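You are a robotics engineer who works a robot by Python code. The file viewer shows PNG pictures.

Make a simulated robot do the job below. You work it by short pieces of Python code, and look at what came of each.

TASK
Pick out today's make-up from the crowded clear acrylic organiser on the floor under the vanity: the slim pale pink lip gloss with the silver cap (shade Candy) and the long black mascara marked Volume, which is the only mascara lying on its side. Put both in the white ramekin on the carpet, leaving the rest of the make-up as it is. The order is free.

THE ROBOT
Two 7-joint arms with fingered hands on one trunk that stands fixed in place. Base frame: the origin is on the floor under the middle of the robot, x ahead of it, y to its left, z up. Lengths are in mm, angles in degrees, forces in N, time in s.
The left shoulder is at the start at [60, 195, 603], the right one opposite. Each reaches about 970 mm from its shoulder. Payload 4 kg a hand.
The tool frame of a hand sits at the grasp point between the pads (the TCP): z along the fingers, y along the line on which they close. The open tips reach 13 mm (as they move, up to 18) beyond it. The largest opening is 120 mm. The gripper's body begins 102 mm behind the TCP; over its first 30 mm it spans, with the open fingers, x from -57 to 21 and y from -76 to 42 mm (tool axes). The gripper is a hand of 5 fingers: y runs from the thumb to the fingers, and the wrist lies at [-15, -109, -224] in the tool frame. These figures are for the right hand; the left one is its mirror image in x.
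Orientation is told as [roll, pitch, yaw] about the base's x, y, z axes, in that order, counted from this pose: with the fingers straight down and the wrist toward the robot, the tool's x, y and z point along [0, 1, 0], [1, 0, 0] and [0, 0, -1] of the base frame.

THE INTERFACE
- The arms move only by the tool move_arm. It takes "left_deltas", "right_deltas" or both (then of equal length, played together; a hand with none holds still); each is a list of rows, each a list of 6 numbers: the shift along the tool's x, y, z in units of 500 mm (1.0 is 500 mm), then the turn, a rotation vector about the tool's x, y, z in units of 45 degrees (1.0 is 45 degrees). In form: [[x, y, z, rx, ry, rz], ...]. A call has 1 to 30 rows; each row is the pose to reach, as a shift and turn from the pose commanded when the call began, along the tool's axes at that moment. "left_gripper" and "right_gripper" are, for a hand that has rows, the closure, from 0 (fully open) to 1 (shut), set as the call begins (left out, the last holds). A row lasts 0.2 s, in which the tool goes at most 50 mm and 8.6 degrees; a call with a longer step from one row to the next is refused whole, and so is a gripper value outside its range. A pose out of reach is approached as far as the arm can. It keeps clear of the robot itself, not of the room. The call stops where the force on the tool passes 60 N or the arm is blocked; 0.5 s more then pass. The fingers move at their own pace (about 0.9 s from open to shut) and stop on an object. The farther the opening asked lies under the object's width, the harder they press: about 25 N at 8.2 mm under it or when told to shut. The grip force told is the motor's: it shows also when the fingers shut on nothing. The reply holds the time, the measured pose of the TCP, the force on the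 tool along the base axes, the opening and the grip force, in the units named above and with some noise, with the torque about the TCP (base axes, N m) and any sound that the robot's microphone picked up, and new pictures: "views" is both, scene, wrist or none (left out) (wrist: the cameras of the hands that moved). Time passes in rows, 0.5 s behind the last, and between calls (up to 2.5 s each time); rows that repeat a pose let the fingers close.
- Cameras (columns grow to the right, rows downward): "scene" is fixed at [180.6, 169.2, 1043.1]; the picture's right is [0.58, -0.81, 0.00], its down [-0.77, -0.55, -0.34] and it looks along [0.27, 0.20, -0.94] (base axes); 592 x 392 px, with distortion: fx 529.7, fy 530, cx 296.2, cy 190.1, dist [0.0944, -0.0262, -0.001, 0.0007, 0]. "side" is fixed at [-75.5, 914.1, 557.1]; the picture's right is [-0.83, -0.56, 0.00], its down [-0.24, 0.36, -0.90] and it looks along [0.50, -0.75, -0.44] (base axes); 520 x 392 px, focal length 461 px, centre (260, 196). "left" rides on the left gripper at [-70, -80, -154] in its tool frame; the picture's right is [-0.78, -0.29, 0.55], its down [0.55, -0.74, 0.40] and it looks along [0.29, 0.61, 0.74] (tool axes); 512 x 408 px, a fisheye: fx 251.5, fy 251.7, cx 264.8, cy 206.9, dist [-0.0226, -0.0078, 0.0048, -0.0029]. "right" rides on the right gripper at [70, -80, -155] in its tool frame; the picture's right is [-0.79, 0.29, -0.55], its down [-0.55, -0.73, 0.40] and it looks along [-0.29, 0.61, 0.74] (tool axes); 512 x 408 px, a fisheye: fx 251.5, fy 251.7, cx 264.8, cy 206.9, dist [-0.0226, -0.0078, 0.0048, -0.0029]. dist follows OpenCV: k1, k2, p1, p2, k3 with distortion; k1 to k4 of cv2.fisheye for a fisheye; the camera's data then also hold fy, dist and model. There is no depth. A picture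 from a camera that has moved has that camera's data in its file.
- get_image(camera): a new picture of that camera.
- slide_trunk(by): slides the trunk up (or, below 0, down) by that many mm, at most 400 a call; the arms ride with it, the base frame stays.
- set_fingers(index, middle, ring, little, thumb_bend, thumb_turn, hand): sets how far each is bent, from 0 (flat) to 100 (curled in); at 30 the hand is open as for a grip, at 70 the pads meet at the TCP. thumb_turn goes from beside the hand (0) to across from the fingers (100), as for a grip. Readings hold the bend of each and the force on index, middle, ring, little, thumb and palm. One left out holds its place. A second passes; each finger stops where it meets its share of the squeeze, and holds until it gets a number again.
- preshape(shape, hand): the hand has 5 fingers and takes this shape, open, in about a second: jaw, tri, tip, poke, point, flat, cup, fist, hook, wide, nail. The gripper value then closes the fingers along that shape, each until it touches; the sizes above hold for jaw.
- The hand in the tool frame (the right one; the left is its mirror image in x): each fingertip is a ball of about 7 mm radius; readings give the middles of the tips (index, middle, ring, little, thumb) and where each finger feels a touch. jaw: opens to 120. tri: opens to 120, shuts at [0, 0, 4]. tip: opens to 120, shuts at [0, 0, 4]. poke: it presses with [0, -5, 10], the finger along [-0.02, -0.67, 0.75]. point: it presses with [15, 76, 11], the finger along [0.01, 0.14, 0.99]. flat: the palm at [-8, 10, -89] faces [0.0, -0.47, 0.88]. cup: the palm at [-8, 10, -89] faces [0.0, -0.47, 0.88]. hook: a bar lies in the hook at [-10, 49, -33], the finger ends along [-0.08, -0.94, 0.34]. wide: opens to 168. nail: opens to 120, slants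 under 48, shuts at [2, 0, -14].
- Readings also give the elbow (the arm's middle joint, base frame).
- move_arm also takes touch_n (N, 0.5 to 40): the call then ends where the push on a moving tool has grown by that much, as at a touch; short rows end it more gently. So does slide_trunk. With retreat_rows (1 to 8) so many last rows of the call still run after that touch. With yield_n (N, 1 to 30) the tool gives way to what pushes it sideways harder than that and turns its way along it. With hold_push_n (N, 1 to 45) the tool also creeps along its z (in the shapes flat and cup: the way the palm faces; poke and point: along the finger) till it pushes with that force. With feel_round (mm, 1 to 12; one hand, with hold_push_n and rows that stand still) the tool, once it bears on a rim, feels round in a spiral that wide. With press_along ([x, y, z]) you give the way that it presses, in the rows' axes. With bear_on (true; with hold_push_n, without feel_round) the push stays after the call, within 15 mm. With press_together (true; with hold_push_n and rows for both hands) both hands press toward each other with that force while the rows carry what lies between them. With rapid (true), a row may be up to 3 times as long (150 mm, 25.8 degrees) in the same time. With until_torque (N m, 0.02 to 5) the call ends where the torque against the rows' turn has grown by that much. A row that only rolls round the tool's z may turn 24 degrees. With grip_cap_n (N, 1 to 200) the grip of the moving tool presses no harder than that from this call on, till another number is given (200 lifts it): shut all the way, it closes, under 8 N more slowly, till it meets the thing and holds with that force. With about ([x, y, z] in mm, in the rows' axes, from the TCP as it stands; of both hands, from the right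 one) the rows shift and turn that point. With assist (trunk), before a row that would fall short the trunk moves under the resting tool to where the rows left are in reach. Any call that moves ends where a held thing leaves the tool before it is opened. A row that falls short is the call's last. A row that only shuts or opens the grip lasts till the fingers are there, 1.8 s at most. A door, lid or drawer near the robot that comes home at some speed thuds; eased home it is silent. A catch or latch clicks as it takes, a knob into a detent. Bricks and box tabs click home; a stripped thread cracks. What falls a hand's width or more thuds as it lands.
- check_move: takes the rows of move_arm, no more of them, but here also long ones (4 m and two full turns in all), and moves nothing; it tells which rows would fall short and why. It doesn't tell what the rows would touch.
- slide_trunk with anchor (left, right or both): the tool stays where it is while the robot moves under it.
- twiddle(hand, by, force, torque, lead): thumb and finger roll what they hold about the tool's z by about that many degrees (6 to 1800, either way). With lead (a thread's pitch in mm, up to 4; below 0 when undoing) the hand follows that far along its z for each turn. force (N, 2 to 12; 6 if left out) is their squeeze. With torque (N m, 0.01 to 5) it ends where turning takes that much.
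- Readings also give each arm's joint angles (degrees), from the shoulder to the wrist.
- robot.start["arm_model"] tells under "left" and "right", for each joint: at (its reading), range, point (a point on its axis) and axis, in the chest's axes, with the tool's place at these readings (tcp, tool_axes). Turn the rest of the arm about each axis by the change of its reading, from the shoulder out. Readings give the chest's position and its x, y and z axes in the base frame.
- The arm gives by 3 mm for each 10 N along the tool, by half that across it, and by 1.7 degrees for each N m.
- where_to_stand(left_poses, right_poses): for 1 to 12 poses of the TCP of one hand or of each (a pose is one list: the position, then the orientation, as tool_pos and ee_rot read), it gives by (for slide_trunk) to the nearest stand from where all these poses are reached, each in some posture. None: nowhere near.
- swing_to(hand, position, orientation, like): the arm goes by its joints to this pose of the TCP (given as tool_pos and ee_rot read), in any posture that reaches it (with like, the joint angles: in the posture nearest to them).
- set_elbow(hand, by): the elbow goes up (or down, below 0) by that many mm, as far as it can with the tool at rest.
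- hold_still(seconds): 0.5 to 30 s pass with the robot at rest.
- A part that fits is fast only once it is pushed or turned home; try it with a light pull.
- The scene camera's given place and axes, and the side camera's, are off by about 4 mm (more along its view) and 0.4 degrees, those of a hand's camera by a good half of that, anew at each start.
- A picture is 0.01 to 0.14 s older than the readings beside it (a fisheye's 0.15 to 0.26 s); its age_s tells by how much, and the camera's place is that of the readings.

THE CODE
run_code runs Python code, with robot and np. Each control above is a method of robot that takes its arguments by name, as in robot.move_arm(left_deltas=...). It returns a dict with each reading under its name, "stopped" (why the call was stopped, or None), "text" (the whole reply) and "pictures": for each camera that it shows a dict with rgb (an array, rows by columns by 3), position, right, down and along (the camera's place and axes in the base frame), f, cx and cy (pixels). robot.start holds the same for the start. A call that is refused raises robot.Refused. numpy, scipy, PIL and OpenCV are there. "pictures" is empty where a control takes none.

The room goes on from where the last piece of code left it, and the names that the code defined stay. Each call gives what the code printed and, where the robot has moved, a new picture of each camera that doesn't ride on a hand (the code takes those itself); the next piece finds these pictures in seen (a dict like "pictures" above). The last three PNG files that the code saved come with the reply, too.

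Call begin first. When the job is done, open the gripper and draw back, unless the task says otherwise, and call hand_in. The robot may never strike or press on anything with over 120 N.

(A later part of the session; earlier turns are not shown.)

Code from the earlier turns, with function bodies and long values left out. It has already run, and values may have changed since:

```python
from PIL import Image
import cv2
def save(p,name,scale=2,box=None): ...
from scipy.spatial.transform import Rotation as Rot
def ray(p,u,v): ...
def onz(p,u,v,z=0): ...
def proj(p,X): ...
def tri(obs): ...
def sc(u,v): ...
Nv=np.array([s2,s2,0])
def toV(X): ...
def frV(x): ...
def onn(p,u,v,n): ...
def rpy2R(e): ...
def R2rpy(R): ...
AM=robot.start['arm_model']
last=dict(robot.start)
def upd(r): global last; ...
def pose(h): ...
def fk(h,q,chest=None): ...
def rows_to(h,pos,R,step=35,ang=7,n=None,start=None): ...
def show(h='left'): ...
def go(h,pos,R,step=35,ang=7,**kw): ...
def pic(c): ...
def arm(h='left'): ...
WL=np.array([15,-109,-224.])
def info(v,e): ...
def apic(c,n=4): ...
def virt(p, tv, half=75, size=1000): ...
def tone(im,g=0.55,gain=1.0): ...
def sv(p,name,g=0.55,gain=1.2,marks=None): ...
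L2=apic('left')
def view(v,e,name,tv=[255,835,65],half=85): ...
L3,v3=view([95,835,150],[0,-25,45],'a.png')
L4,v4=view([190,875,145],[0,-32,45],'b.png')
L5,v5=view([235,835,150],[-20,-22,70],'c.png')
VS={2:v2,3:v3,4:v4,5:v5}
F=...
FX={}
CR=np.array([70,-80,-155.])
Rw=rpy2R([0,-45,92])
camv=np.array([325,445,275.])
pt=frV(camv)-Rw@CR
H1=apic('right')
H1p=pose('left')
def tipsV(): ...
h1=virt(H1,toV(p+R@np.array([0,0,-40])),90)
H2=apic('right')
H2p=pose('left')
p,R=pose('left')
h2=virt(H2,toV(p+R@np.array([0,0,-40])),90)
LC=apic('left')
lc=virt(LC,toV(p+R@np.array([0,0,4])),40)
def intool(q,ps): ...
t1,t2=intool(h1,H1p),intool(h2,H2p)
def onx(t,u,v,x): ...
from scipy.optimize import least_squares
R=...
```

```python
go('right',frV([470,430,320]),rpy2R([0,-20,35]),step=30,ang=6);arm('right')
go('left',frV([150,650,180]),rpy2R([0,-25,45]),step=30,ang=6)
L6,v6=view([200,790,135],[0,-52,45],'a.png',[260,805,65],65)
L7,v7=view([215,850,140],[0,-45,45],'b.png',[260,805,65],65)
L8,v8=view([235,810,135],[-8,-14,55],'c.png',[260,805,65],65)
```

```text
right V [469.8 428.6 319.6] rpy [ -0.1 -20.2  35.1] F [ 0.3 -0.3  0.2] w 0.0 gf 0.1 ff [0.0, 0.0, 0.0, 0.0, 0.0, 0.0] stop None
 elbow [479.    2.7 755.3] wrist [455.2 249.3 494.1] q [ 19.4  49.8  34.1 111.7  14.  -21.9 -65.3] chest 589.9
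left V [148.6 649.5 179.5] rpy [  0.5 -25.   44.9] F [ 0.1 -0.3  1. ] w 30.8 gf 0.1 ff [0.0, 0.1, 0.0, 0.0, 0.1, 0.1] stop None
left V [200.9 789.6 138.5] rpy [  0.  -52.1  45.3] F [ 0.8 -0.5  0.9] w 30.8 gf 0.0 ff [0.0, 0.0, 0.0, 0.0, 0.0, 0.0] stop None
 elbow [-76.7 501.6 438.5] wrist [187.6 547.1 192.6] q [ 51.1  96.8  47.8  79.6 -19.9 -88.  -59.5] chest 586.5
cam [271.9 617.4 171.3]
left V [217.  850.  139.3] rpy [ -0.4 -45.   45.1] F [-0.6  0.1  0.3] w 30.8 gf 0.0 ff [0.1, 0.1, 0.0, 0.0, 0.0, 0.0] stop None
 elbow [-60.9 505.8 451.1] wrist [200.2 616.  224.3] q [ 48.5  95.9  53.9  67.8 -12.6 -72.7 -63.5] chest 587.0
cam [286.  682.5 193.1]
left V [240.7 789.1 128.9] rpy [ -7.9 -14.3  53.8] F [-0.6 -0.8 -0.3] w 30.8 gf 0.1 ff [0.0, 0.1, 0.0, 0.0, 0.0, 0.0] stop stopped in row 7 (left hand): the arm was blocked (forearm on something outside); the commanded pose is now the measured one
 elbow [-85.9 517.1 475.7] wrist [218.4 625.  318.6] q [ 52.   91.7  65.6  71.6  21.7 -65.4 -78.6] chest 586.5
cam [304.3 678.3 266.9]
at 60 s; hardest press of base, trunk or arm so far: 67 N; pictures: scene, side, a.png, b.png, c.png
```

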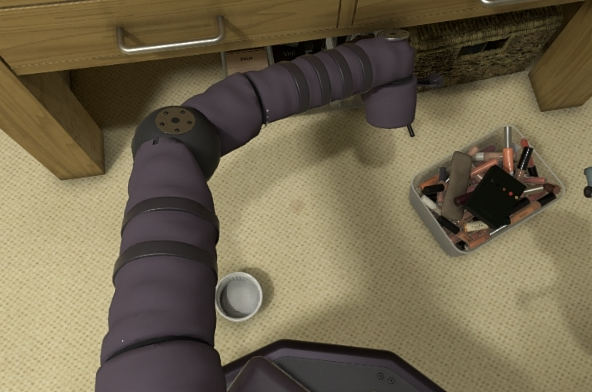

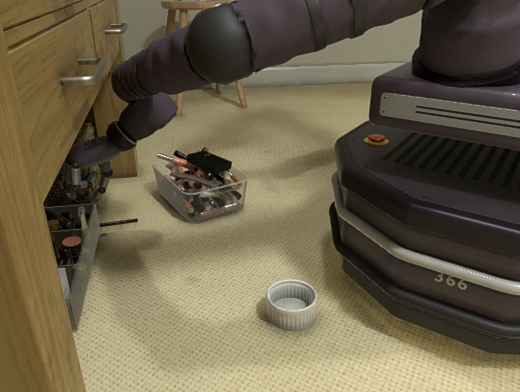

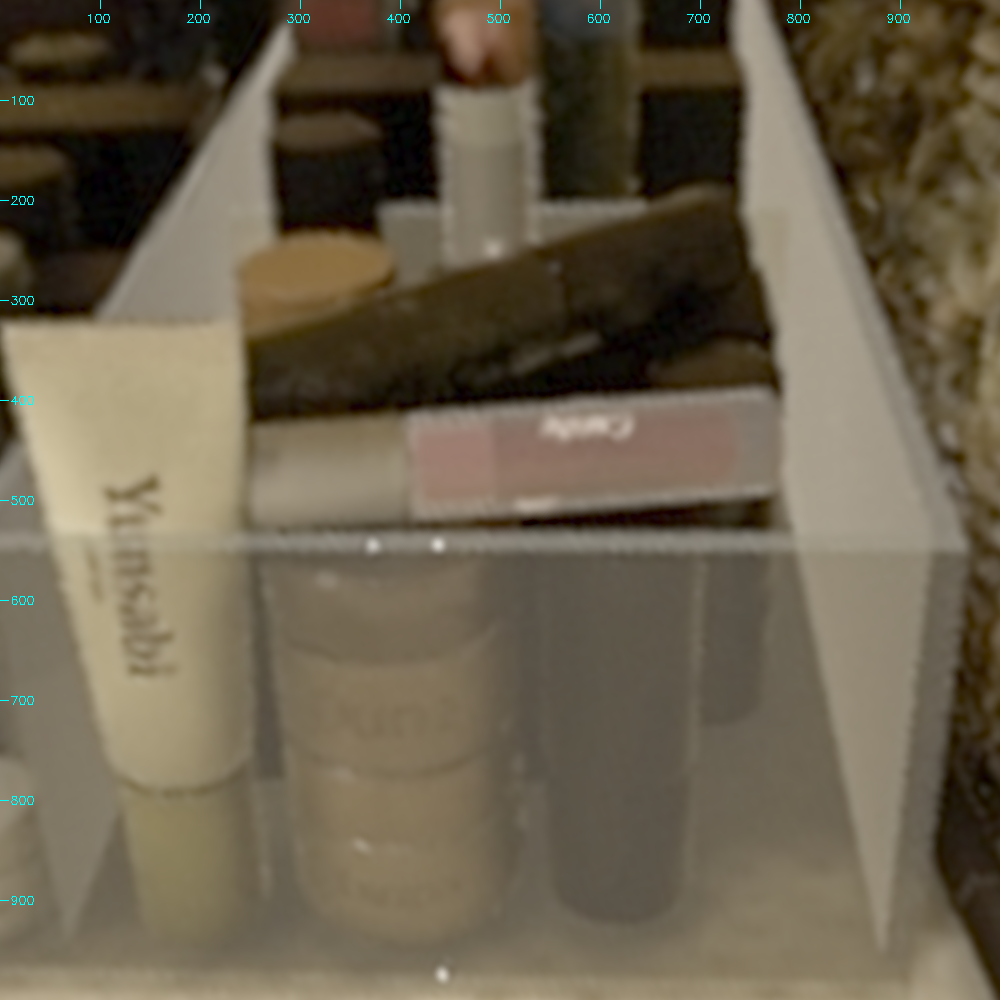

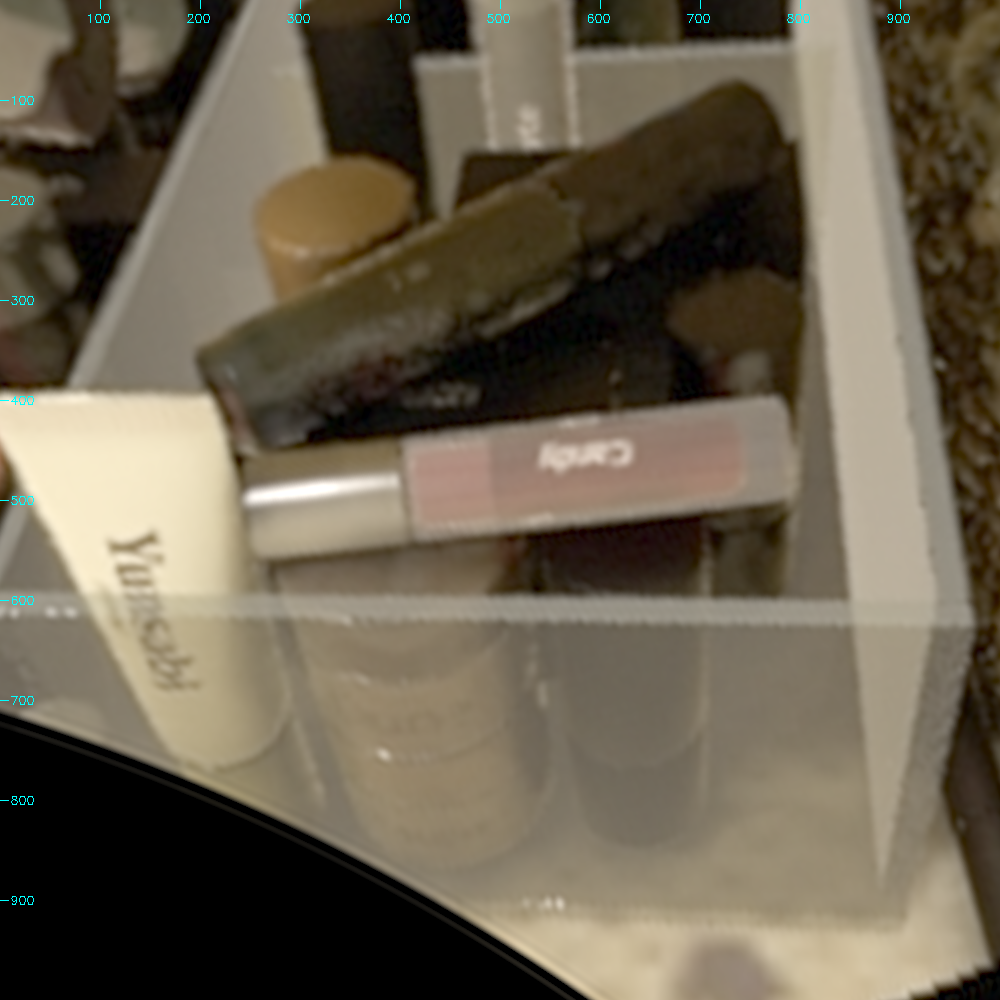

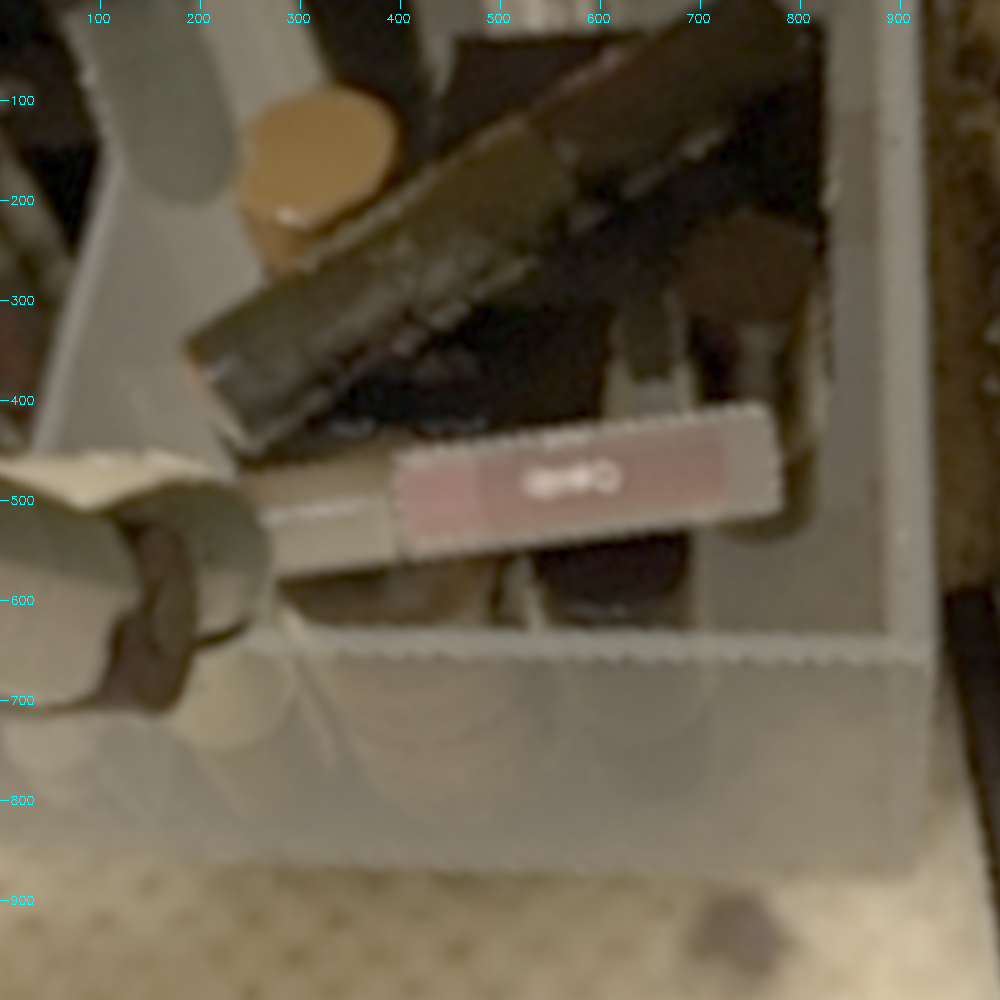

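```python
qhit=list(last['left_joint angles']);chit=list(last['chest position']);Shit=dict(seen)
def frames(h,q,chest):
    m=AM[h];C=np.array(chest);T=np.eye(3);t=np.zeros(3);out=[]
    for i in range(7):
        p=np.array(m['point'][i]);ax=np.array(m['axis'][i]);ax=ax/np.linalg.norm(ax)
        P_,A_=T@p+t+C,T@ax
        Ri=Rot.from_rotvec(ax*np.radians(q[i]-m['at'][i])).as_matrix()
        t=T@(p-Ri@p)+t;T=T@Ri
        out.append((P_,A_,T.copy(),t+C))
    return out
for i,(P_,A_,T,t) in enumerate(frames('left',qhit,chit)): print(i+1,toV(P_),np.round(toV(A_)*100))
p,R=pose('left')
go('left',p-50*Nv,R,step=12);arm()
upd(robot.hold_still(seconds=0.6))
Q1=(list(last['left_joint angles']),list(last['chest position']))
S1,D1,R1=apic('scene'),apic('side'),apic('right')
fr=frames('left',*Q1);P6,A6=fr[5][:2];P5,A5=fr[4][:2]
mk=[toV(P6+A6*s) for s in (-100,-50,0,50,100)]+[toV(P5+A5*s) for s in (0,100,200)]
print(toV(P6),toV(A6)*100)
s1=virt(S1,toV(P6-60*A5),200);d1=virt(D1,toV(P6-60*A5),200);r1=virt(R1,toV(P6-60*A5),200)
sv(s1,'a.png',0.7,1.1,mk);sv(d1,'b.png',0.7,1.1,mk);sv(r1,'c.png',0.7,1.1,mk)
```

```text
1 [-54.3 140.6 431. ] [-24.  24.  94.]
2 [-94.7 180.5 587.2] [-97. -15. -21.]
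3 [-103.2  281.1  555.9] [  8. -95.  30.]
4 [-86.1 516.7 475.7] [-18. -31. -94.]
5 [  1.7 587.1 436.2] [-90. -32.  28.]
6 [218.  625.1 318.6] [ -2. -62. -79.]
7 [217.4 680.2 275.4] [  1. -79.  62.]
left V [239.2 740.1 130. ] rpy [ -7.9 -14.3  53.7] F [0.  0.8 0.1] w 30.8 gf 0.0 ff [0.0, 0.0, 0.1, 0.0, 0.1, 0.0] stop None
 elbow [-98.2 517.6 478. ] wrist [218.8 575.5 319.5] q [ 53.7  90.6  63.2  82.   20.5 -72.3 -73.1] chest 586.5
[218.7 576.  319.4] [-11.5 -61.3 -78.2]
at 62 s; hardest press of base, trunk or arm so far: 67 N; pictures: scene, side, a.png, b.png, c.png
```

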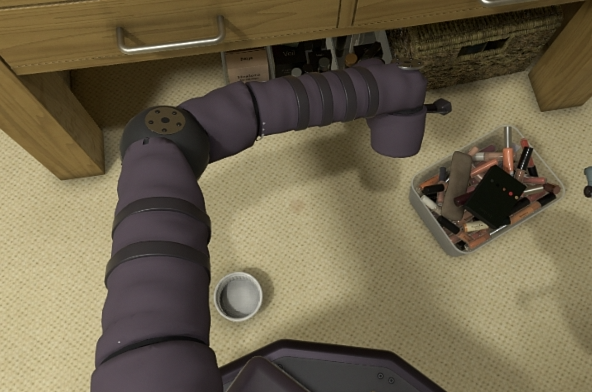

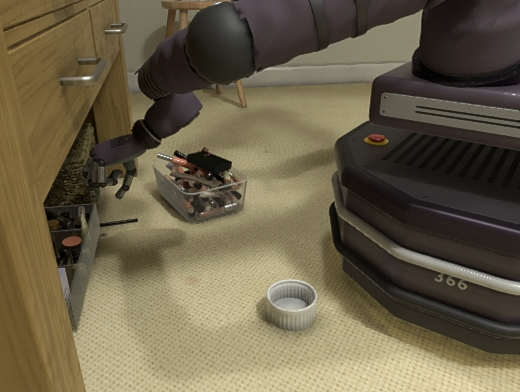

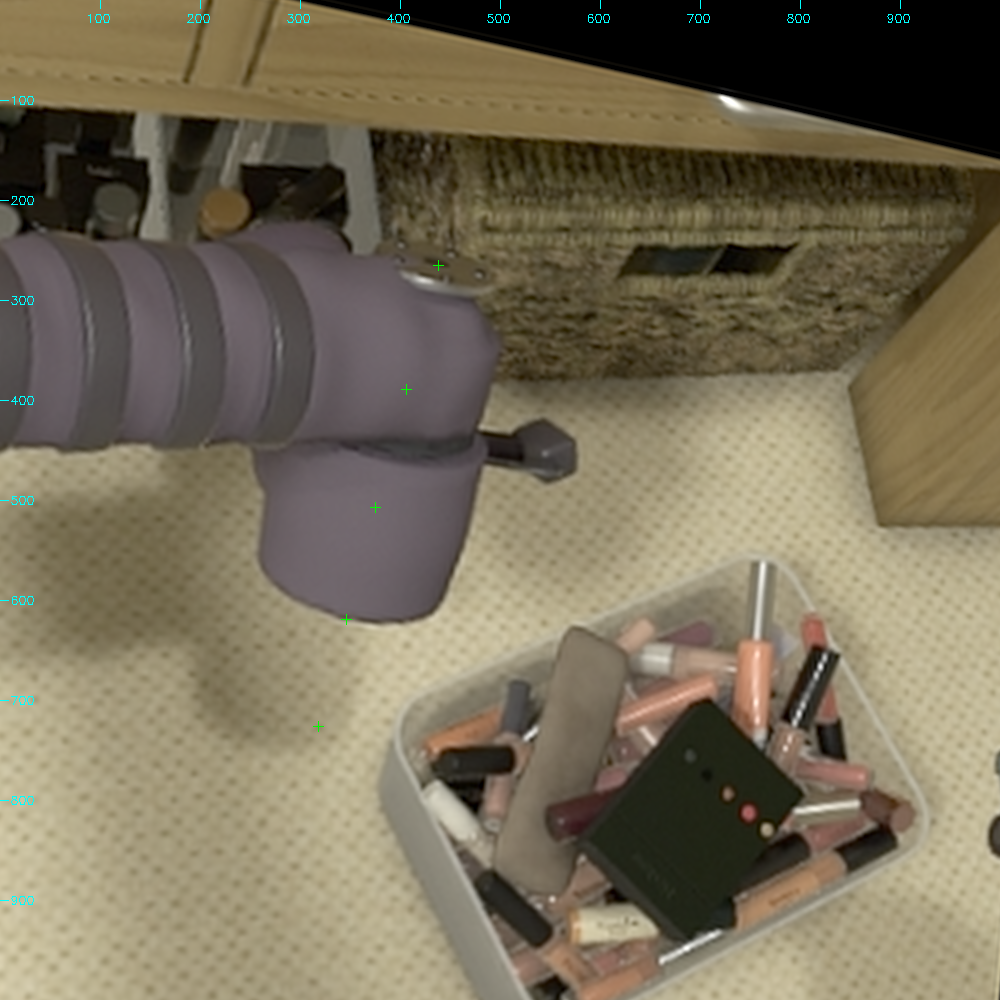

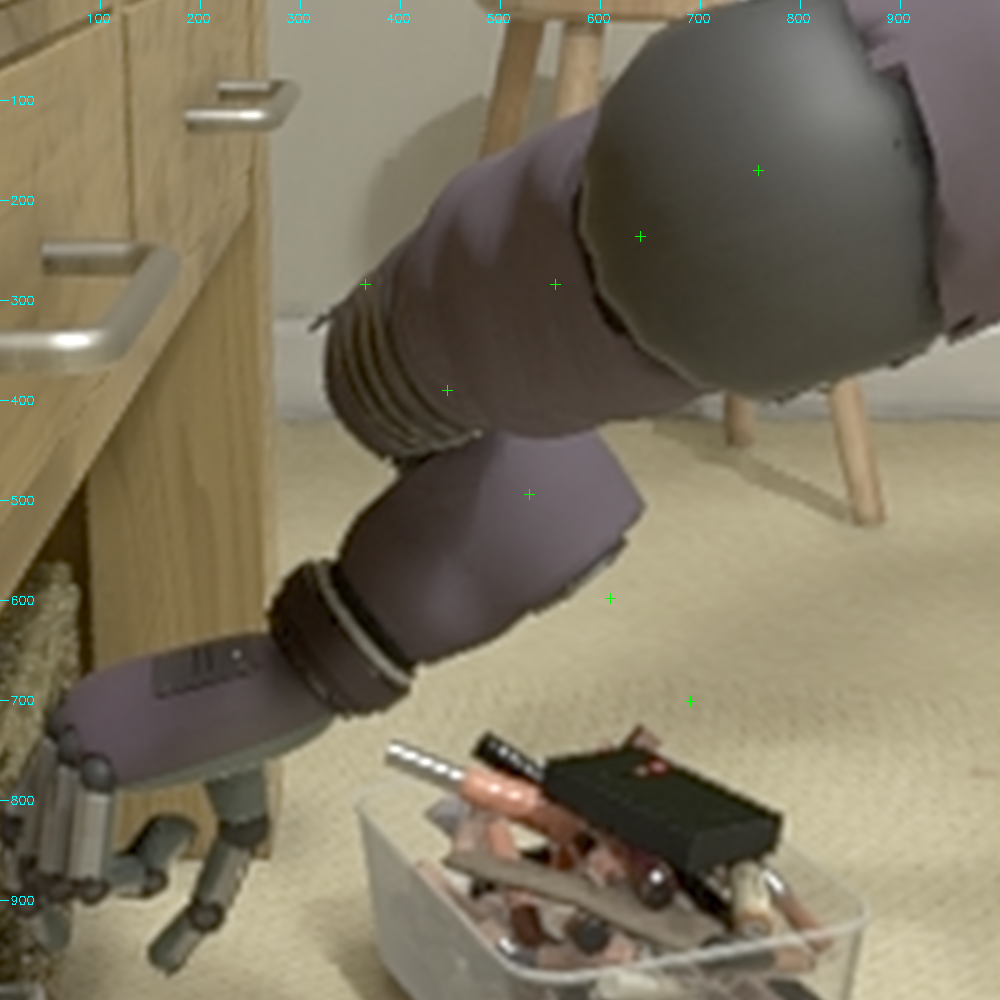

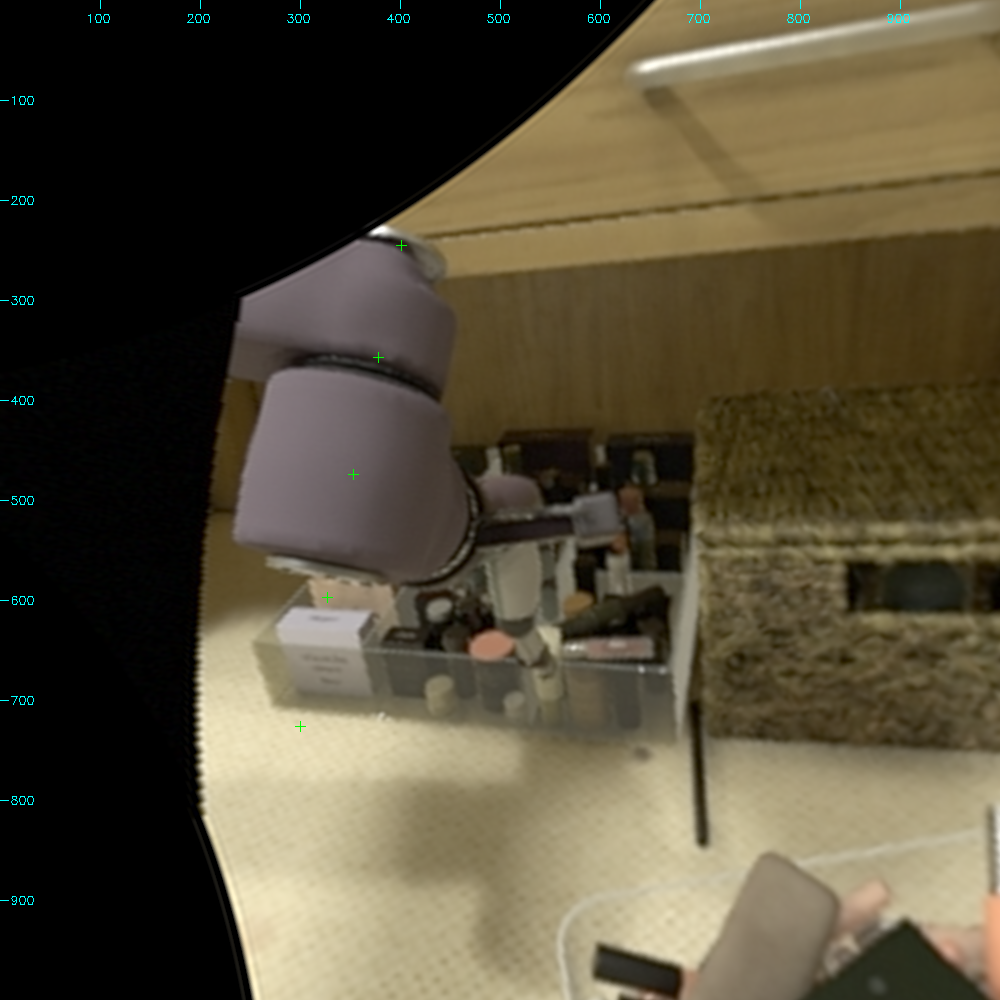

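```python
def arm_spheres(q,chest):
    fr=frames('left',q,chest);P6,A6=fr[5][:2];P5,A5=fr[4][:2];P4,A4=fr[3][:2];P7,A7=fr[6][:2]
    sp=[]
    e=P6-62*A6
    for s in np.linspace(0,1,9): sp.append((e*(1-s)+(P5-15*A6)*s,50,'fore'))
    u=np.cross(A6,A5);u/=np.linalg.norm(u);w=np.cross(A6,u)
    for th in np.arange(0,6.28,0.52):
        c=np.cos(th)*u+np.sin(th)*w
        sp.append((P6-95*A6+22*c,12,'disc'));sp.append((P6+38*A6+32*c,14,'wr'))
    sp.append((P6,52,'wr'));sp.append((P7,42,'flange'));sp.append((P4,68,'elbow'));sp.append(((P4+P5)/2,60,'elbow'))
    return sp
def dbox(x,lo,hi):
    d=np.maximum(np.maximum(np.array(lo)-x,x-np.array(hi)),0);return np.linalg.norm(d)
OBST={'vanity':([-400,711,364],[720,1200,1200]),'h1':([-165,674,435],[-10,711,457]),'h1b':([-165,674,560],[-10,711,760]),'h2':([385,674,435],[545,711,760]),
      'legL':([-400,711,0],[-312,1200,400]),'basket':([328,795,0],[610,1050,168]),'tub':([280,410,0],[560,660,130])}
def clear(q,chest=None):
    chest=last['chest position'] if chest is None else chest
    best=(1e9,)
    for c,r_,nm in arm_spheres(q,chest):
        x=toV(c)
        for k,(lo,hi) in OBST.items():
            d=dbox(x,lo,hi)-r_
            if d<best[0]: best=(round(float(d),1),nm,k)
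    return best
print('hit',clear(qhit,chit))
print('L4',clear([45.5,85,46.7,64.9,11.8,-60.1,-66.3],[1.4,1.3,584.7]),'L5',clear([44.8,88.1,55.4,65.7,18.7,-68.2,-53.2],[1.4,1.3,584.5]),'L3',clear([57.9,73.1,44.6,84.1,17.4,-57.8,-64.5],[1.4,1.3,582.6]),'L2',clear([49,78.5,46.8,80.3,20.3,-65,-67.3],[1.4,1.3,580.2]))
RG=np.array(AM['left']['range'])
def ik(pos,R,q0,ez=None,chest=[1.4,1.3,582]):
    def f(q):
        t,Rq,pts=fk('left',q,chest)
        r=list(t-pos)+list(Rot.from_matrix(R.T@Rq).as_rotvec()*200)
        r+= [(pts[3][2]-ez)*0.05] if ez is not None else [0]
        return np.r_[r,(q-q0)*0.002]
    q0=np.clip(np.array(q0,float),RG[:,0]+.1,RG[:,1]-.1)
    s=least_squares(f,q0,bounds=(RG[:,0],RG[:,1]))
    return s.x,np.linalg.norm(s.fun[:6])
qn=np.array([45,88,55,66,19,-68,-60.]);qf=np.array([45,88,55,66,-160,68,115.])
for v,e in [([272,806,77],[-10,-6,55]),([272,806,100],[-10,-6,55]),([272,806,77],[-15,-14,55]),([261,858,75],[-28,-10,85]),([261,858,100],[-28,-10,85])]:
    print(v,e)
    for nm,q0 in (('N',qn),('F',qf)):
        for ez in (560,500,440,380):
            q,er=ik(frV(v),rpy2R(e),q0,ez);c=[1.4,1.3,582]
            print('  ',nm,ez,q.round(),round(er,1),toV(fk('left',q,c)[2][3]).round(),clear(q,c))
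```

```text
hit (-2.3, 'fore', 'vanity')
L4 (-9.1, 'fore', 'vanity') L5 (-4.6, 'fore', 'vanity') L3 (-9.2, 'fore', 'vanity') L2 (19.5, 'fore', 'vanity')
[272, 806, 77] [-10, -6, 55]
   N 560 [  7.  88. -34.  45. 126. -16. -76.] 0.1 [114. 464. 545.] (-26.5, 'fore', 'vanity')
   N 500 [ 34.  89.  39.  45.  54. -44. -76.] 0.0 [  9. 509. 500.] (-25.5, 'fore', 'vanity')
   N 440 [ 45. 100.  72.  49.  28. -54. -89.] 0.0 [-32. 499. 440.] (-17.3, 'fore', 'vanity')
   N 380 [  49.  114.   99.   53.    8.  -59. -104.] 0.0 [-41. 466. 380.] (-5.9, 'fore', 'vanity')
   F 560 [  13.   83.  -19.   66. -123.   25.  162.] 0.0 [ 87. 484. 559.] (32.7, 'wr', 'vanity')
   F 500 [  35.   87.   24.   64. -139.   46.  134.] 0.0 [ -9. 514. 500.] (29.8, 'wr', 'vanity')
   F 440 [  45.   97.   47.   61. -152.   54.  118.] 0.0 [-41. 500. 440.] (31.7, 'wr', 'vanity')
   F 380 [  49.  108.   66.   59. -164.   58.  105.] 0.0 [-46. 473. 389.] (35.4, 'wr', 'vanity')
[272, 806, 100] [-10, -6, 55]
   N 560 [ 19.  81.   1.  47.  85. -31. -68.] 0.0 [ 64. 497. 560.] (-36.4, 'fore', 'vanity')
   N 500 [ 39.  89.  50.  50.  47. -49. -79.] 0.0 [-15. 516. 500.] (-38.9, 'fore', 'vanity')
   N 440 [ 47. 100.  77.  54.  26. -58. -92.] 0.0 [-46. 501. 440.] (-33.3, 'fore', 'vanity')
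   N 380 [  51.  113.  101.   58.    8.  -62. -106.] 0.0 [-49. 468. 380.] (-28.0, 'fore', 'vanity')
   F 560 [  25.   79.    4.   69. -130.   37.  146.] 0.0 [ 29. 512. 560.] (9.8, 'wr', 'vanity')
   F 500 [  39.   87.   32.   67. -141.   50.  129.] 0.0 [-29. 519. 500.] (11.4, 'wr', 'vanity')
   F 440 [  47.   97.   52.   65. -153.   58.  115.] 0.0 [-54. 502. 440.] (15.5, 'wr', 'vanity')
   F 380 [  51.  107.   68.   63. -164.   61.  103.] 0.0 [-55. 477. 393.] (20.0, 'wr', 'vanity')
[272, 806, 77] [-15, -14, 55]
   N 560 [ 11.  86. -13.  50.  68. -29. -34.] 0.1 [104. 471. 544.] (23.7, 'fore', 'vanity')
   N 500 [ 36.  89.  38.  54.  35. -47. -56.] 0.0 [ -2. 512. 500.] (10.9, 'fore', 'vanity')
   N 440 [ 47.  99.  65.  58.  17. -54. -73.] 0.0 [-49. 502. 440.] (14.5, 'fore', 'vanity')
   N 380 [ 54. 111.  87.  61.   2. -56. -89.] 0.0 [-67. 470. 380.] (19.4, 'fore', 'vanity')
   F 560 [  21.   83.   -8.   69. -145.   39.  172.] 0.1 [ 50. 502. 545.] (60.8, 'flange', 'tub')
   F 500 [  36.   87.   18.   67. -154.   48.  152.] 0.0 [-14. 515. 500.] (60.7, 'flange', 'tub')
   F 440 [  46.   95.   38.   65. -164.   53.  136.] 0.0 [-52. 504. 445.] (60.7, 'flange', 'tub')
   F 380 [  46.   95.   39.   65. -164.   53.  136.] 0.4 [-52. 504. 444.] (60.8, 'flange', 'tub')
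[261, 858, 75] [-28, -10, 85]
   N 560 [  6. 101. -57.  30. 148. -28. -47.] 0.5 [120. 441. 477.] (3.1, 'fore', 'vanity')
   N 500 [  6. 101. -57.  29. 148. -28. -47.] 0.1 [120. 442. 477.] (3.1, 'fore', 'vanity')
   N 440 [ 34. 103.  65.  31.  22. -55. -50.] 0.0 [ 32. 479. 440.] (3.5, 'fore', 'vanity')
   N 380 [ 41. 117. 109.  41. -15. -59. -67.] 0.0 [  7. 453. 380.] (18.9, 'fore', 'vanity')
   F 560 [  22.   93.   -1.   51. -121.   46.  172.] 0.4 [ 62. 483. 487.] (49.2, 'fore', 'tub')
   F 500 [  22.   93.   -1.   51. -122.   46.  172.] 0.1 [ 61. 484. 486.] (48.9, 'fore', 'tub')
   F 440 [  34.   99.   29.   46. -144.   56.  158.] 0.0 [ 18. 485. 440.] (35.7, 'fore', 'tub')
   F 380 [  40.  109.   55.   41. -164.   59.  146.] 0.0 [  6. 464. 395.] (25.1, 'fore', 'tub')
[261, 858, 100] [-28, -10, 85]
   N 560 [  7.  94. -36.  34. 120. -32. -40.] 0.3 [117. 455. 509.] (-17.9, 'fore', 'vanity')
   N 500 [ 21.  91.  12.  32.  71. -46. -38.] 0.0 [ 71. 483. 500.] (-18.6, 'fore', 'vanity')
   N 440 [ 39. 102.  73.  41.  16. -61. -53.] 0.0 [  4. 490. 440.] (-12.5, 'fore', 'vanity')
   N 380 [ 44. 116. 106.  48. -12. -64. -69.] 0.0 [ -9. 458. 380.] (-4.7, 'disc', 'vanity')
   F 560 [  23.   88.    2.   57. -124.   49.  172.] 0.2 [ 53. 495. 512.] (39.4, 'wr', 'vanity')
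   F 500 [  27.   89.   10.   56. -130.   52.  168.] 0.0 [ 36. 499. 500.] (39.1, 'wr', 'vanity')
   F 440 [  39.   99.   40.   52. -152.   61.  153.] 0.0 [ -5. 492. 440.] (39.6, 'wr', 'vanity')
   F 380 [  42.  106.   56.   49. -164.   63.  145.] 0.1 [-11. 476. 406.] (41.8, 'wr', 'vanity')
at 62 s; hardest press of base, trunk or arm so far: 67 N; pictures: none, as the robot has not moved
```

```python
VS.update({6:v6,7:v7,8:v8})
F2={'candy':{2:(598,612),3:(660,629),4:(603,641),5:(572,650),6:(588,428),7:(586,456),8:(572,481)},
'tubeR':{2:(318,585),3:(458,621),4:(305,635),5:(268,647),6:(241,321),7:(213,395)},
'corner':{2:(905,755),4:(920,800),5:(868,808),6:(966,551),7:(974,624),8:(935,662)},
'orange':{2:(342,355),3:(343,348),4:(352,357),6:(315,263),7:(334,200),8:(318,150)},
'darkcap':{2:(688,455),3:(665,462),4:(702,457),5:(712,443),6:(715,368),7:(735,313),8:(745,268)},
'7ml':{2:(423,433),3:(452,437),4:(430,443),5:(422,445),7:(408,272)},
'boxBL':{2:(432,282),3:(365,254),4:(445,265),5:(475,237),7:(465,155),8:(456,42)},
'stain':{7:(720,985),8:(737,935),5:(708,980)}}
for k,o in F2.items():
    X,e=tri([(VS[i],*uv) for i,uv in o.items()]);FX[k]=toV(X);print(k,toV(X),e)
# unwarp each view on to planes, to read the silhouettes in the n-z plane
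import matplotlib;matplotlib.use('Agg');import matplotlib.pyplot as plt
sil={6:(600,398,503,533,553),7:(600,415,525,597,620),8:(580,428,534,630,655),4:(603,598,687,778,800),5:(572,604,690,783,803),2:(598,574,657,738,756)}
fig,ax=plt.subplots(figsize=(12,9))
for i,(u,*vs) in sil.items():
    for j,v in enumerate(vs):
        o,d=ray(VS[i],u,v);o=toV(o);d=toV(d)
        pts=np.array([o+d*s for s in (100,400)])
        if j<2: pts[:,1]-=(pts[:,0]-271)*0.17
        ax.plot(pts[:,1],pts[:,2],'rrbg'[j],lw=0.7)
ax.plot(FX['candy'][1],FX['candy'][2],'k*')
ax.set_xlim(775,820);ax.set_ylim(55,88);ax.set_aspect('equal');ax.grid();fig.savefig('a.png',dpi=90)
```

```text
candy [271.1 802.3  76. ] [1.5 0.1 0.1 0.5 0.8 1.  1.3]
tubeR [230.9 794.1  94.2] [0.8 0.3 0.6 0.3 0.8 0.9]
corner [314.3 780.6  71.4] [1.4 0.1 1.  0.6 1.1 1.4]
orange [229.1 858.   76.2] [1.6 0.4 0.5 0.9 1.  1.3]
darkcap [290.1 845.2  63.8] [2.2 0.7 0.3 1.3 1.1 1.1 1.3]
7ml [243.6 839.   76.6] [1.4 0.4 0.6 0.1 1. ]
boxBL [242.7 897.2  58.8] [1.4 0.6 0.3 0.4 1.  1.4]
stain [288.5 771.4  -2. ] [0.2 0.3 0.1]
Traceback (most recent call last):
  File "code17", line 14, in <module>
    import matplotlib;matplotlib.use('Agg');import matplotlib.pyplot as plt
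    ^^^^^^^^^^^^^^^^^
ModuleNotFoundError: No module named 'matplotlib'
at 62 s; hardest press of base, trunk or arm so far: 67 N; pictures: none, as the robot has not moved
```

```python
LS={2:L2,3:L3,4:L4,5:L5,6:L6,7:L7,8:L8}
def corr(q,p,x):
    Rc=np.stack([p['right'],p['down'],p['along']],1)
    dR=Rot.from_rotvec(Rc@np.radians(x[3:6])).as_matrix()
    return dict(q,position=q['position']+Rc@x[:3],right=dR@q['right'],down=dR@q['down'],along=dR@q['along'])
FA=dict(F2);
for k in ('tubeL','gl far right','gl junc far','gl junc near','blackstick'): FA[k]=F[k]
def offray(q,uv,X):
    o,d=ray(q,*uv);w=X-o;return w-d*(w@d)
tipsLC=[H2p[0]+H2p[1]@np.array(t) for t in ([0.6,21.7,5.4],[0.5,-22.7,4.4])]
def res(x):
    r=[]
    for k,o in FA.items():
        qs={i:corr(VS[i],LS[i],x) for i in o}
        X,_=tri([(qs[i],*o[i]) for i in o])
        for i in o: r+=list(offray(qs[i],o[i],X)/0.5)
        if k=='stain': r.append((X[2]-0.2)/1.0)
    q=corr(lc,LC,x)
    r+=list(offray(q,(683,388),tipsLC[0])/0.7)+list(offray(q,(250,657),tipsLC[1])/0.7)
    return np.r_[r,x[:3]/2.5,x[3:]/0.25]
s=least_squares(res,np.zeros(6),diff_step=None,x_scale=[1,1,1,.1,.1,.1]);XC=s.x
print(np.round(XC*100)/100,[round(float(a),2) for a in XC],np.sum(res(np.zeros(6))**2),np.sum(s.fun**2),np.sqrt(np.diag(np.linalg.inv(s.jac.T@s.jac))))
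VC={i:corr(VS[i],LS[i],XC) for i in VS}
for k,o in {**F,**F2}.items():
    X,e=tri([(VC[i],*uv) for i,uv in o.items()]);FX[k]=toV(X);print(k,toV(X),e)
sil={6:(600,398,503,533,553),7:(600,415,525,597,620),8:(580,428,534,630,655),4:(603,598,687,778,800),5:(572,604,690,783,803),2:(598,574,657,738,756)}
im=np.full((800,1000,3),255,np.uint8)
def px(n,z): return (int((n-772)*20),int((92-z)*20))
for n in range(775,825,5): cv2.line(im,px(n,50),px(n,95),(220,220,220));cv2.putText(im,str(n),px(n,53),0,0.5,(0,0,0))
for z in range(55,95,5): cv2.line(im,px(770,z),px(830,z),(220,220,220));cv2.putText(im,str(z),px(772.5,z),0,0.5,(0,0,0))
for i,(u,*vs) in sil.items():
    for j,v in enumerate(vs):
        o,d=ray(VC[i],u,v);o=toV(o);d=toV(d)
        pts=np.array([o+d*s for s in (100,400)])
        if j<2: pts[:,1]-=(pts[:,0]-271)*0.17
        cv2.line(im,px(*pts[0,1:]),px(*pts[1,1:]),[(255,0,0),(255,0,0),(0,0,255),(0,160,0)][j],1,cv2.LINE_AA)
cv2.circle(im,px(*FX['candy'][1:]),5,(0,0,0),-1)
Image.fromarray(im).save('a.png')
```

```text
[-3.3 -2.1 -0.1 -0.2  0.5  0.3] [-3.29, -2.07, -0.06, -0.23, 0.51, 0.26] 237.6600566051887 176.71084808056202 [0.6 0.6 0.5 0.1 0.1 0.1]
candy [270.3 801.7  78. ] [1.3 0.4 0.2 0.5 0.5 0.8 0.8]
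gl far right [293.4 813.4  76.6] [1.1 0.3 0.5 0.5]
gl near right [295.1 802.1  71. ] [0.3 0.4 0.2]
gl junc far [247.3 805.7  78.9] [0.9 0.3 0.5 0.5]
gl junc near [248.5 793.8  73.5] [0.9 0.4 0.3 0.5]
gl left near [228.9 792.1  71.1] [0.7 0.7 0.6 0.8]
orange [228.5 857.8  77.5] [1.5 0.2 0.4 0.5 0.6 1.3]
darkcap [289.5 844.5  65.3] [2.1 1.1 0.1 1.3 0.7 0.9 1. ]
frontdark near edge [274.1 791.1  62. ] [1.1 0.7 0.4]
tubeL [201.3 794.2  95.2] [0.6 0.2 0.4 0.5]
tubeR [229.9 793.6  96.4] [0.5 0.2 0.3 0.7 0.5 0.7]
7ml [242.9 837.9  79. ] [1.1 0.3 0.3 0.3 1. ]
masL [219.3 818.4  73.4] [0.7 1.  0.4 1.1]
masR [293.6 888.4  69.2] [1.4 2.2 1.  0.4]
masJ [262.4 857.8  75.3] [1.5 0.6 1.3 0.5]
corner [313.4 780.   73.1] [1.1 0.3 1.  0.5 1.1 0.9]
boxBL [242.4 896.3  60.4] [1.1 0.6 0.6 0.5 0.8 1.3]
sboxFR [271.2 840.9  62.8] [0.2 0.2]
blackstick [220.3 921.8  77.3] [1.3 0.2 0.5 1.1]
whitestick [250.6 952.2  81.4] [0.3 0.3]
divR [309.2 929.2  61.3] [0.5 0.8 0.5 0.8]
stain [287.3 770.6  -1.2] [0.2 0.4 0.4]
at 62 s; hardest press of base, trunk or arm so far: 67 N; pictures: a.png
```

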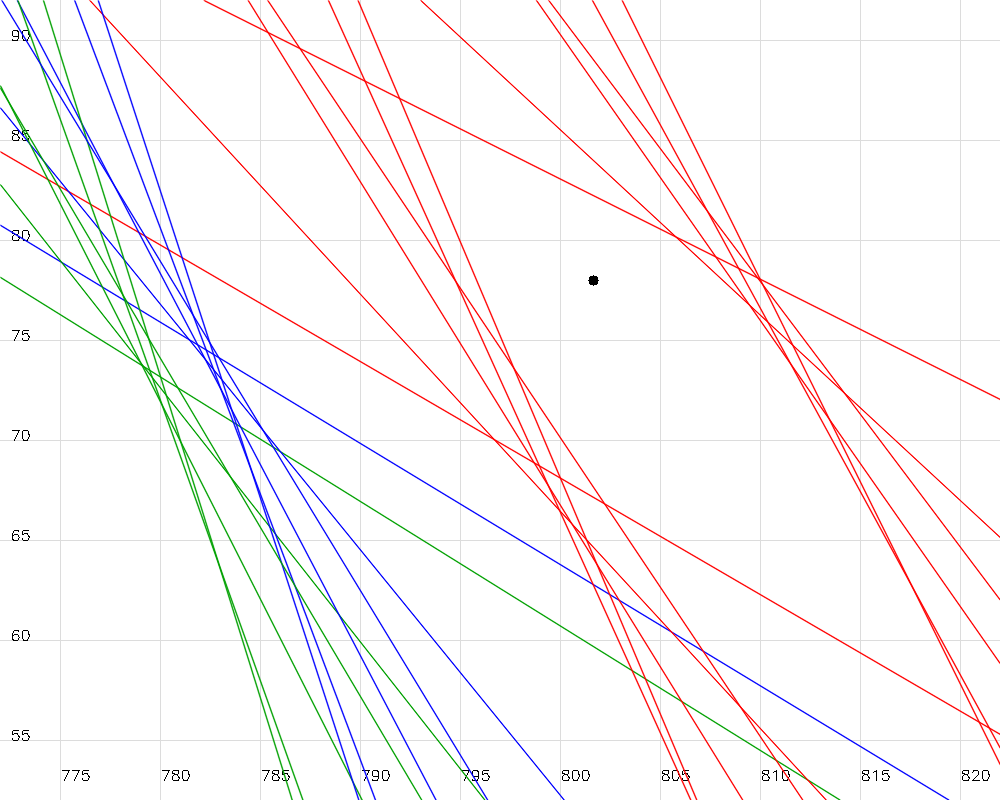

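```python
def st():
    print(' q',np.array(last['left_joint angles']),'elbow',toV(last['left_elbow']),'chest',last['chest position'][2],'clear',clear(last['left_joint angles']))
p,R=pose('left')
go('left',frV([200,660,150]),R,step=25);st()
go('left',frV([140,560,190]),rpy2R([0,-10,30]),step=25,ang=5);st()
go('left',frV([110,500,230]),rpy2R([0,0,-20]),step=25,ang=5);st()
q=np.array(last['left_joint angles']);q2=q.copy();q2[4]-=180;q2[5]*=-1;q2[6]+=180
print(q2)
for s_ in np.linspace(0,1,7):
    qq=q+(q2-q)*s_;t,Rq,pts=fk('left',qq);print(toV(t),clear(qq))
```

```text
left V [199.5 658.8 148.8] rpy [ -7.9 -14.2  53.7] F [-0.6 -0.5 -1. ] w 30.8 gf 0.0 ff [0.1, 0.0, 0.1, 0.0, 0.1, 0.0] stop None
 q [ 60.7  87.   60.9 102.9  18.9 -83.9 -66.3] elbow [-147.4  518.8  487.4] chest 587.9 clear (70.5, 'fore', 'h1')
left V [139.4 560.2 190.1] rpy [  0.2 -10.2  30. ] F [-0.4  0.1  0.8] w 30.8 gf 0.1 ff [0.0, 0.0, 0.0, 0.1, 0.1, 0.0] stop None
 q [ 70.   72.9  58.7 127.8  24.2 -78.1 -76.7] elbow [-218.   513.   558.2] chest 585.4 clear (101.5, 'fore', 'h1b')
left V [112.2 501.3 230.7] rpy [ -0.2  -0.2 -20.1] F [-1.3  0.3 -0.7] w 30.8 gf 0.0 ff [0.0, 0.0, 0.0, 0.1, 0.0, 0.0] stop None
 q [  68.6   43.6   47.7  129.8   41.5  -20.2 -108.9] elbow [-220.9  480.4  729.8] chest 587.9 clear (101.5, 'fore', 'h1b')
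[  68.6   43.6   47.7  129.8 -138.5   20.2   71.1]
[110.6 501.5 233.7] (101.5, 'fore', 'h1b')
[142.4 522.6 246.4] (108.6, 'fore', 'h1b')
[161.3 525.6 260.2] (82.6, 'wr', 'h1')
[165.2 525.6 269.4] (55.6, 'wr', 'h1')
[162.3 534.9 276.1] (55.7, 'wr', 'h1')
[164.6 555.8 286.8] (71.2, 'wr', 'h1b')
[181.5 580.8 308.3] (100.3, 'wr', 'vanity')
at 67 s; hardest press of base, trunk or arm so far: 67 N; pictures: scene, side
```

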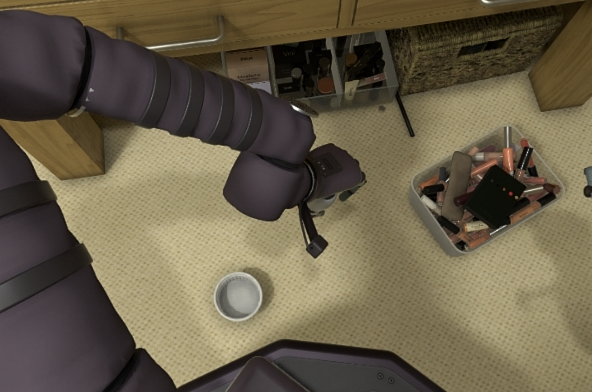

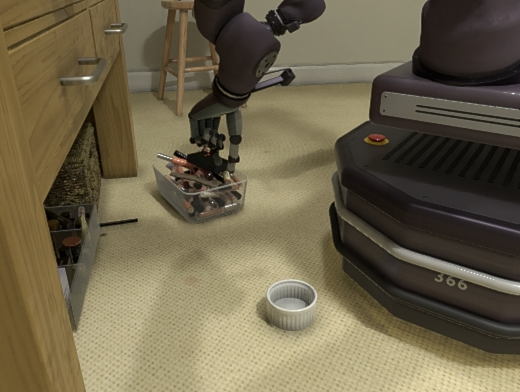

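```python
p,R=pose('left')
for ez in (740,700,660):
  for pv,e in (([110,480,230],[0,0,-20]),([130,500,230],[0,0,0])):
    qF,er=ik(frV(pv),rpy2R(e),q2,ez,last['chest position']);print(ez,pv,qF.round(),round(er,2))
    print('   ',[(toV(fk('left',q+(qF-q)*s_)[0]).round().tolist(),clear(q+(qF-q)*s_)[0]) for s_ in np.linspace(0,1,6)])
```

```text
740 [110, 480, 230] [  87.   59.   46.  143. -164.   35.   72.] 1.3
    [([111.0, 502.0, 234.0], 101.5), ([132.0, 483.0, 228.0], 114.7), ([122.0, 445.0, 220.0], 108.1), ([95.0, 430.0, 207.0], 99.4), ([84.0, 448.0, 203.0], 120.9), ([110.0, 480.0, 230.0], 164.7)]
740 [130, 500, 230] [  79.   61.   44.  143. -164.   52.   93.] 2.79
    [([111.0, 502.0, 234.0], 101.5), ([143.0, 460.0, 231.0], 113.2), ([123.0, 408.0, 222.0], 110.2), ([84.0, 401.0, 201.0], 106.9), ([80.0, 443.0, 192.0], 132.7), ([130.0, 500.0, 231.0], 143.0)]
700 [110, 480, 230] [  87.   60.   46.  143. -164.   35.   72.] 0.86
    [([111.0, 502.0, 234.0], 101.5), ([132.0, 482.0, 228.0], 114.7), ([122.0, 445.0, 220.0], 108.6), ([95.0, 429.0, 207.0], 99.9), ([84.0, 447.0, 202.0], 121.6), ([110.0, 480.0, 230.0], 165.0)]
700 [130, 500, 230] [  80.   62.   45.  143. -164.   53.   92.] 2.1
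    [([111.0, 502.0, 234.0], 101.5), ([143.0, 459.0, 231.0], 113.1), ([123.0, 406.0, 221.0], 111.6), ([84.0, 399.0, 200.0], 108.0), ([80.0, 441.0, 191.0], 133.5), ([130.0, 500.0, 231.0], 145.6)]
660 [110, 480, 230] [  88.   60.   46.  143. -164.   35.   72.] 0.41
    [([111.0, 502.0, 234.0], 101.5), ([132.0, 482.0, 228.0], 114.7), ([122.0, 444.0, 220.0], 109.2), ([95.0, 428.0, 206.0], 100.4), ([84.0, 446.0, 202.0], 122.2), ([110.0, 480.0, 230.0], 165.3)]
660 [130, 500, 230] [  81.   64.   46.  143. -164.   53.   91.] 1.37
    [([111.0, 502.0, 234.0], 101.5), ([144.0, 457.0, 231.0], 113.0), ([124.0, 404.0, 221.0], 113.1), ([85.0, 396.0, 200.0], 109.4), ([81.0, 439.0, 190.0], 134.5), ([130.0, 500.0, 230.0], 148.5)]
at 67 s; hardest press of base, trunk or arm so far: 67 N; pictures: none, as the robot has not moved
```

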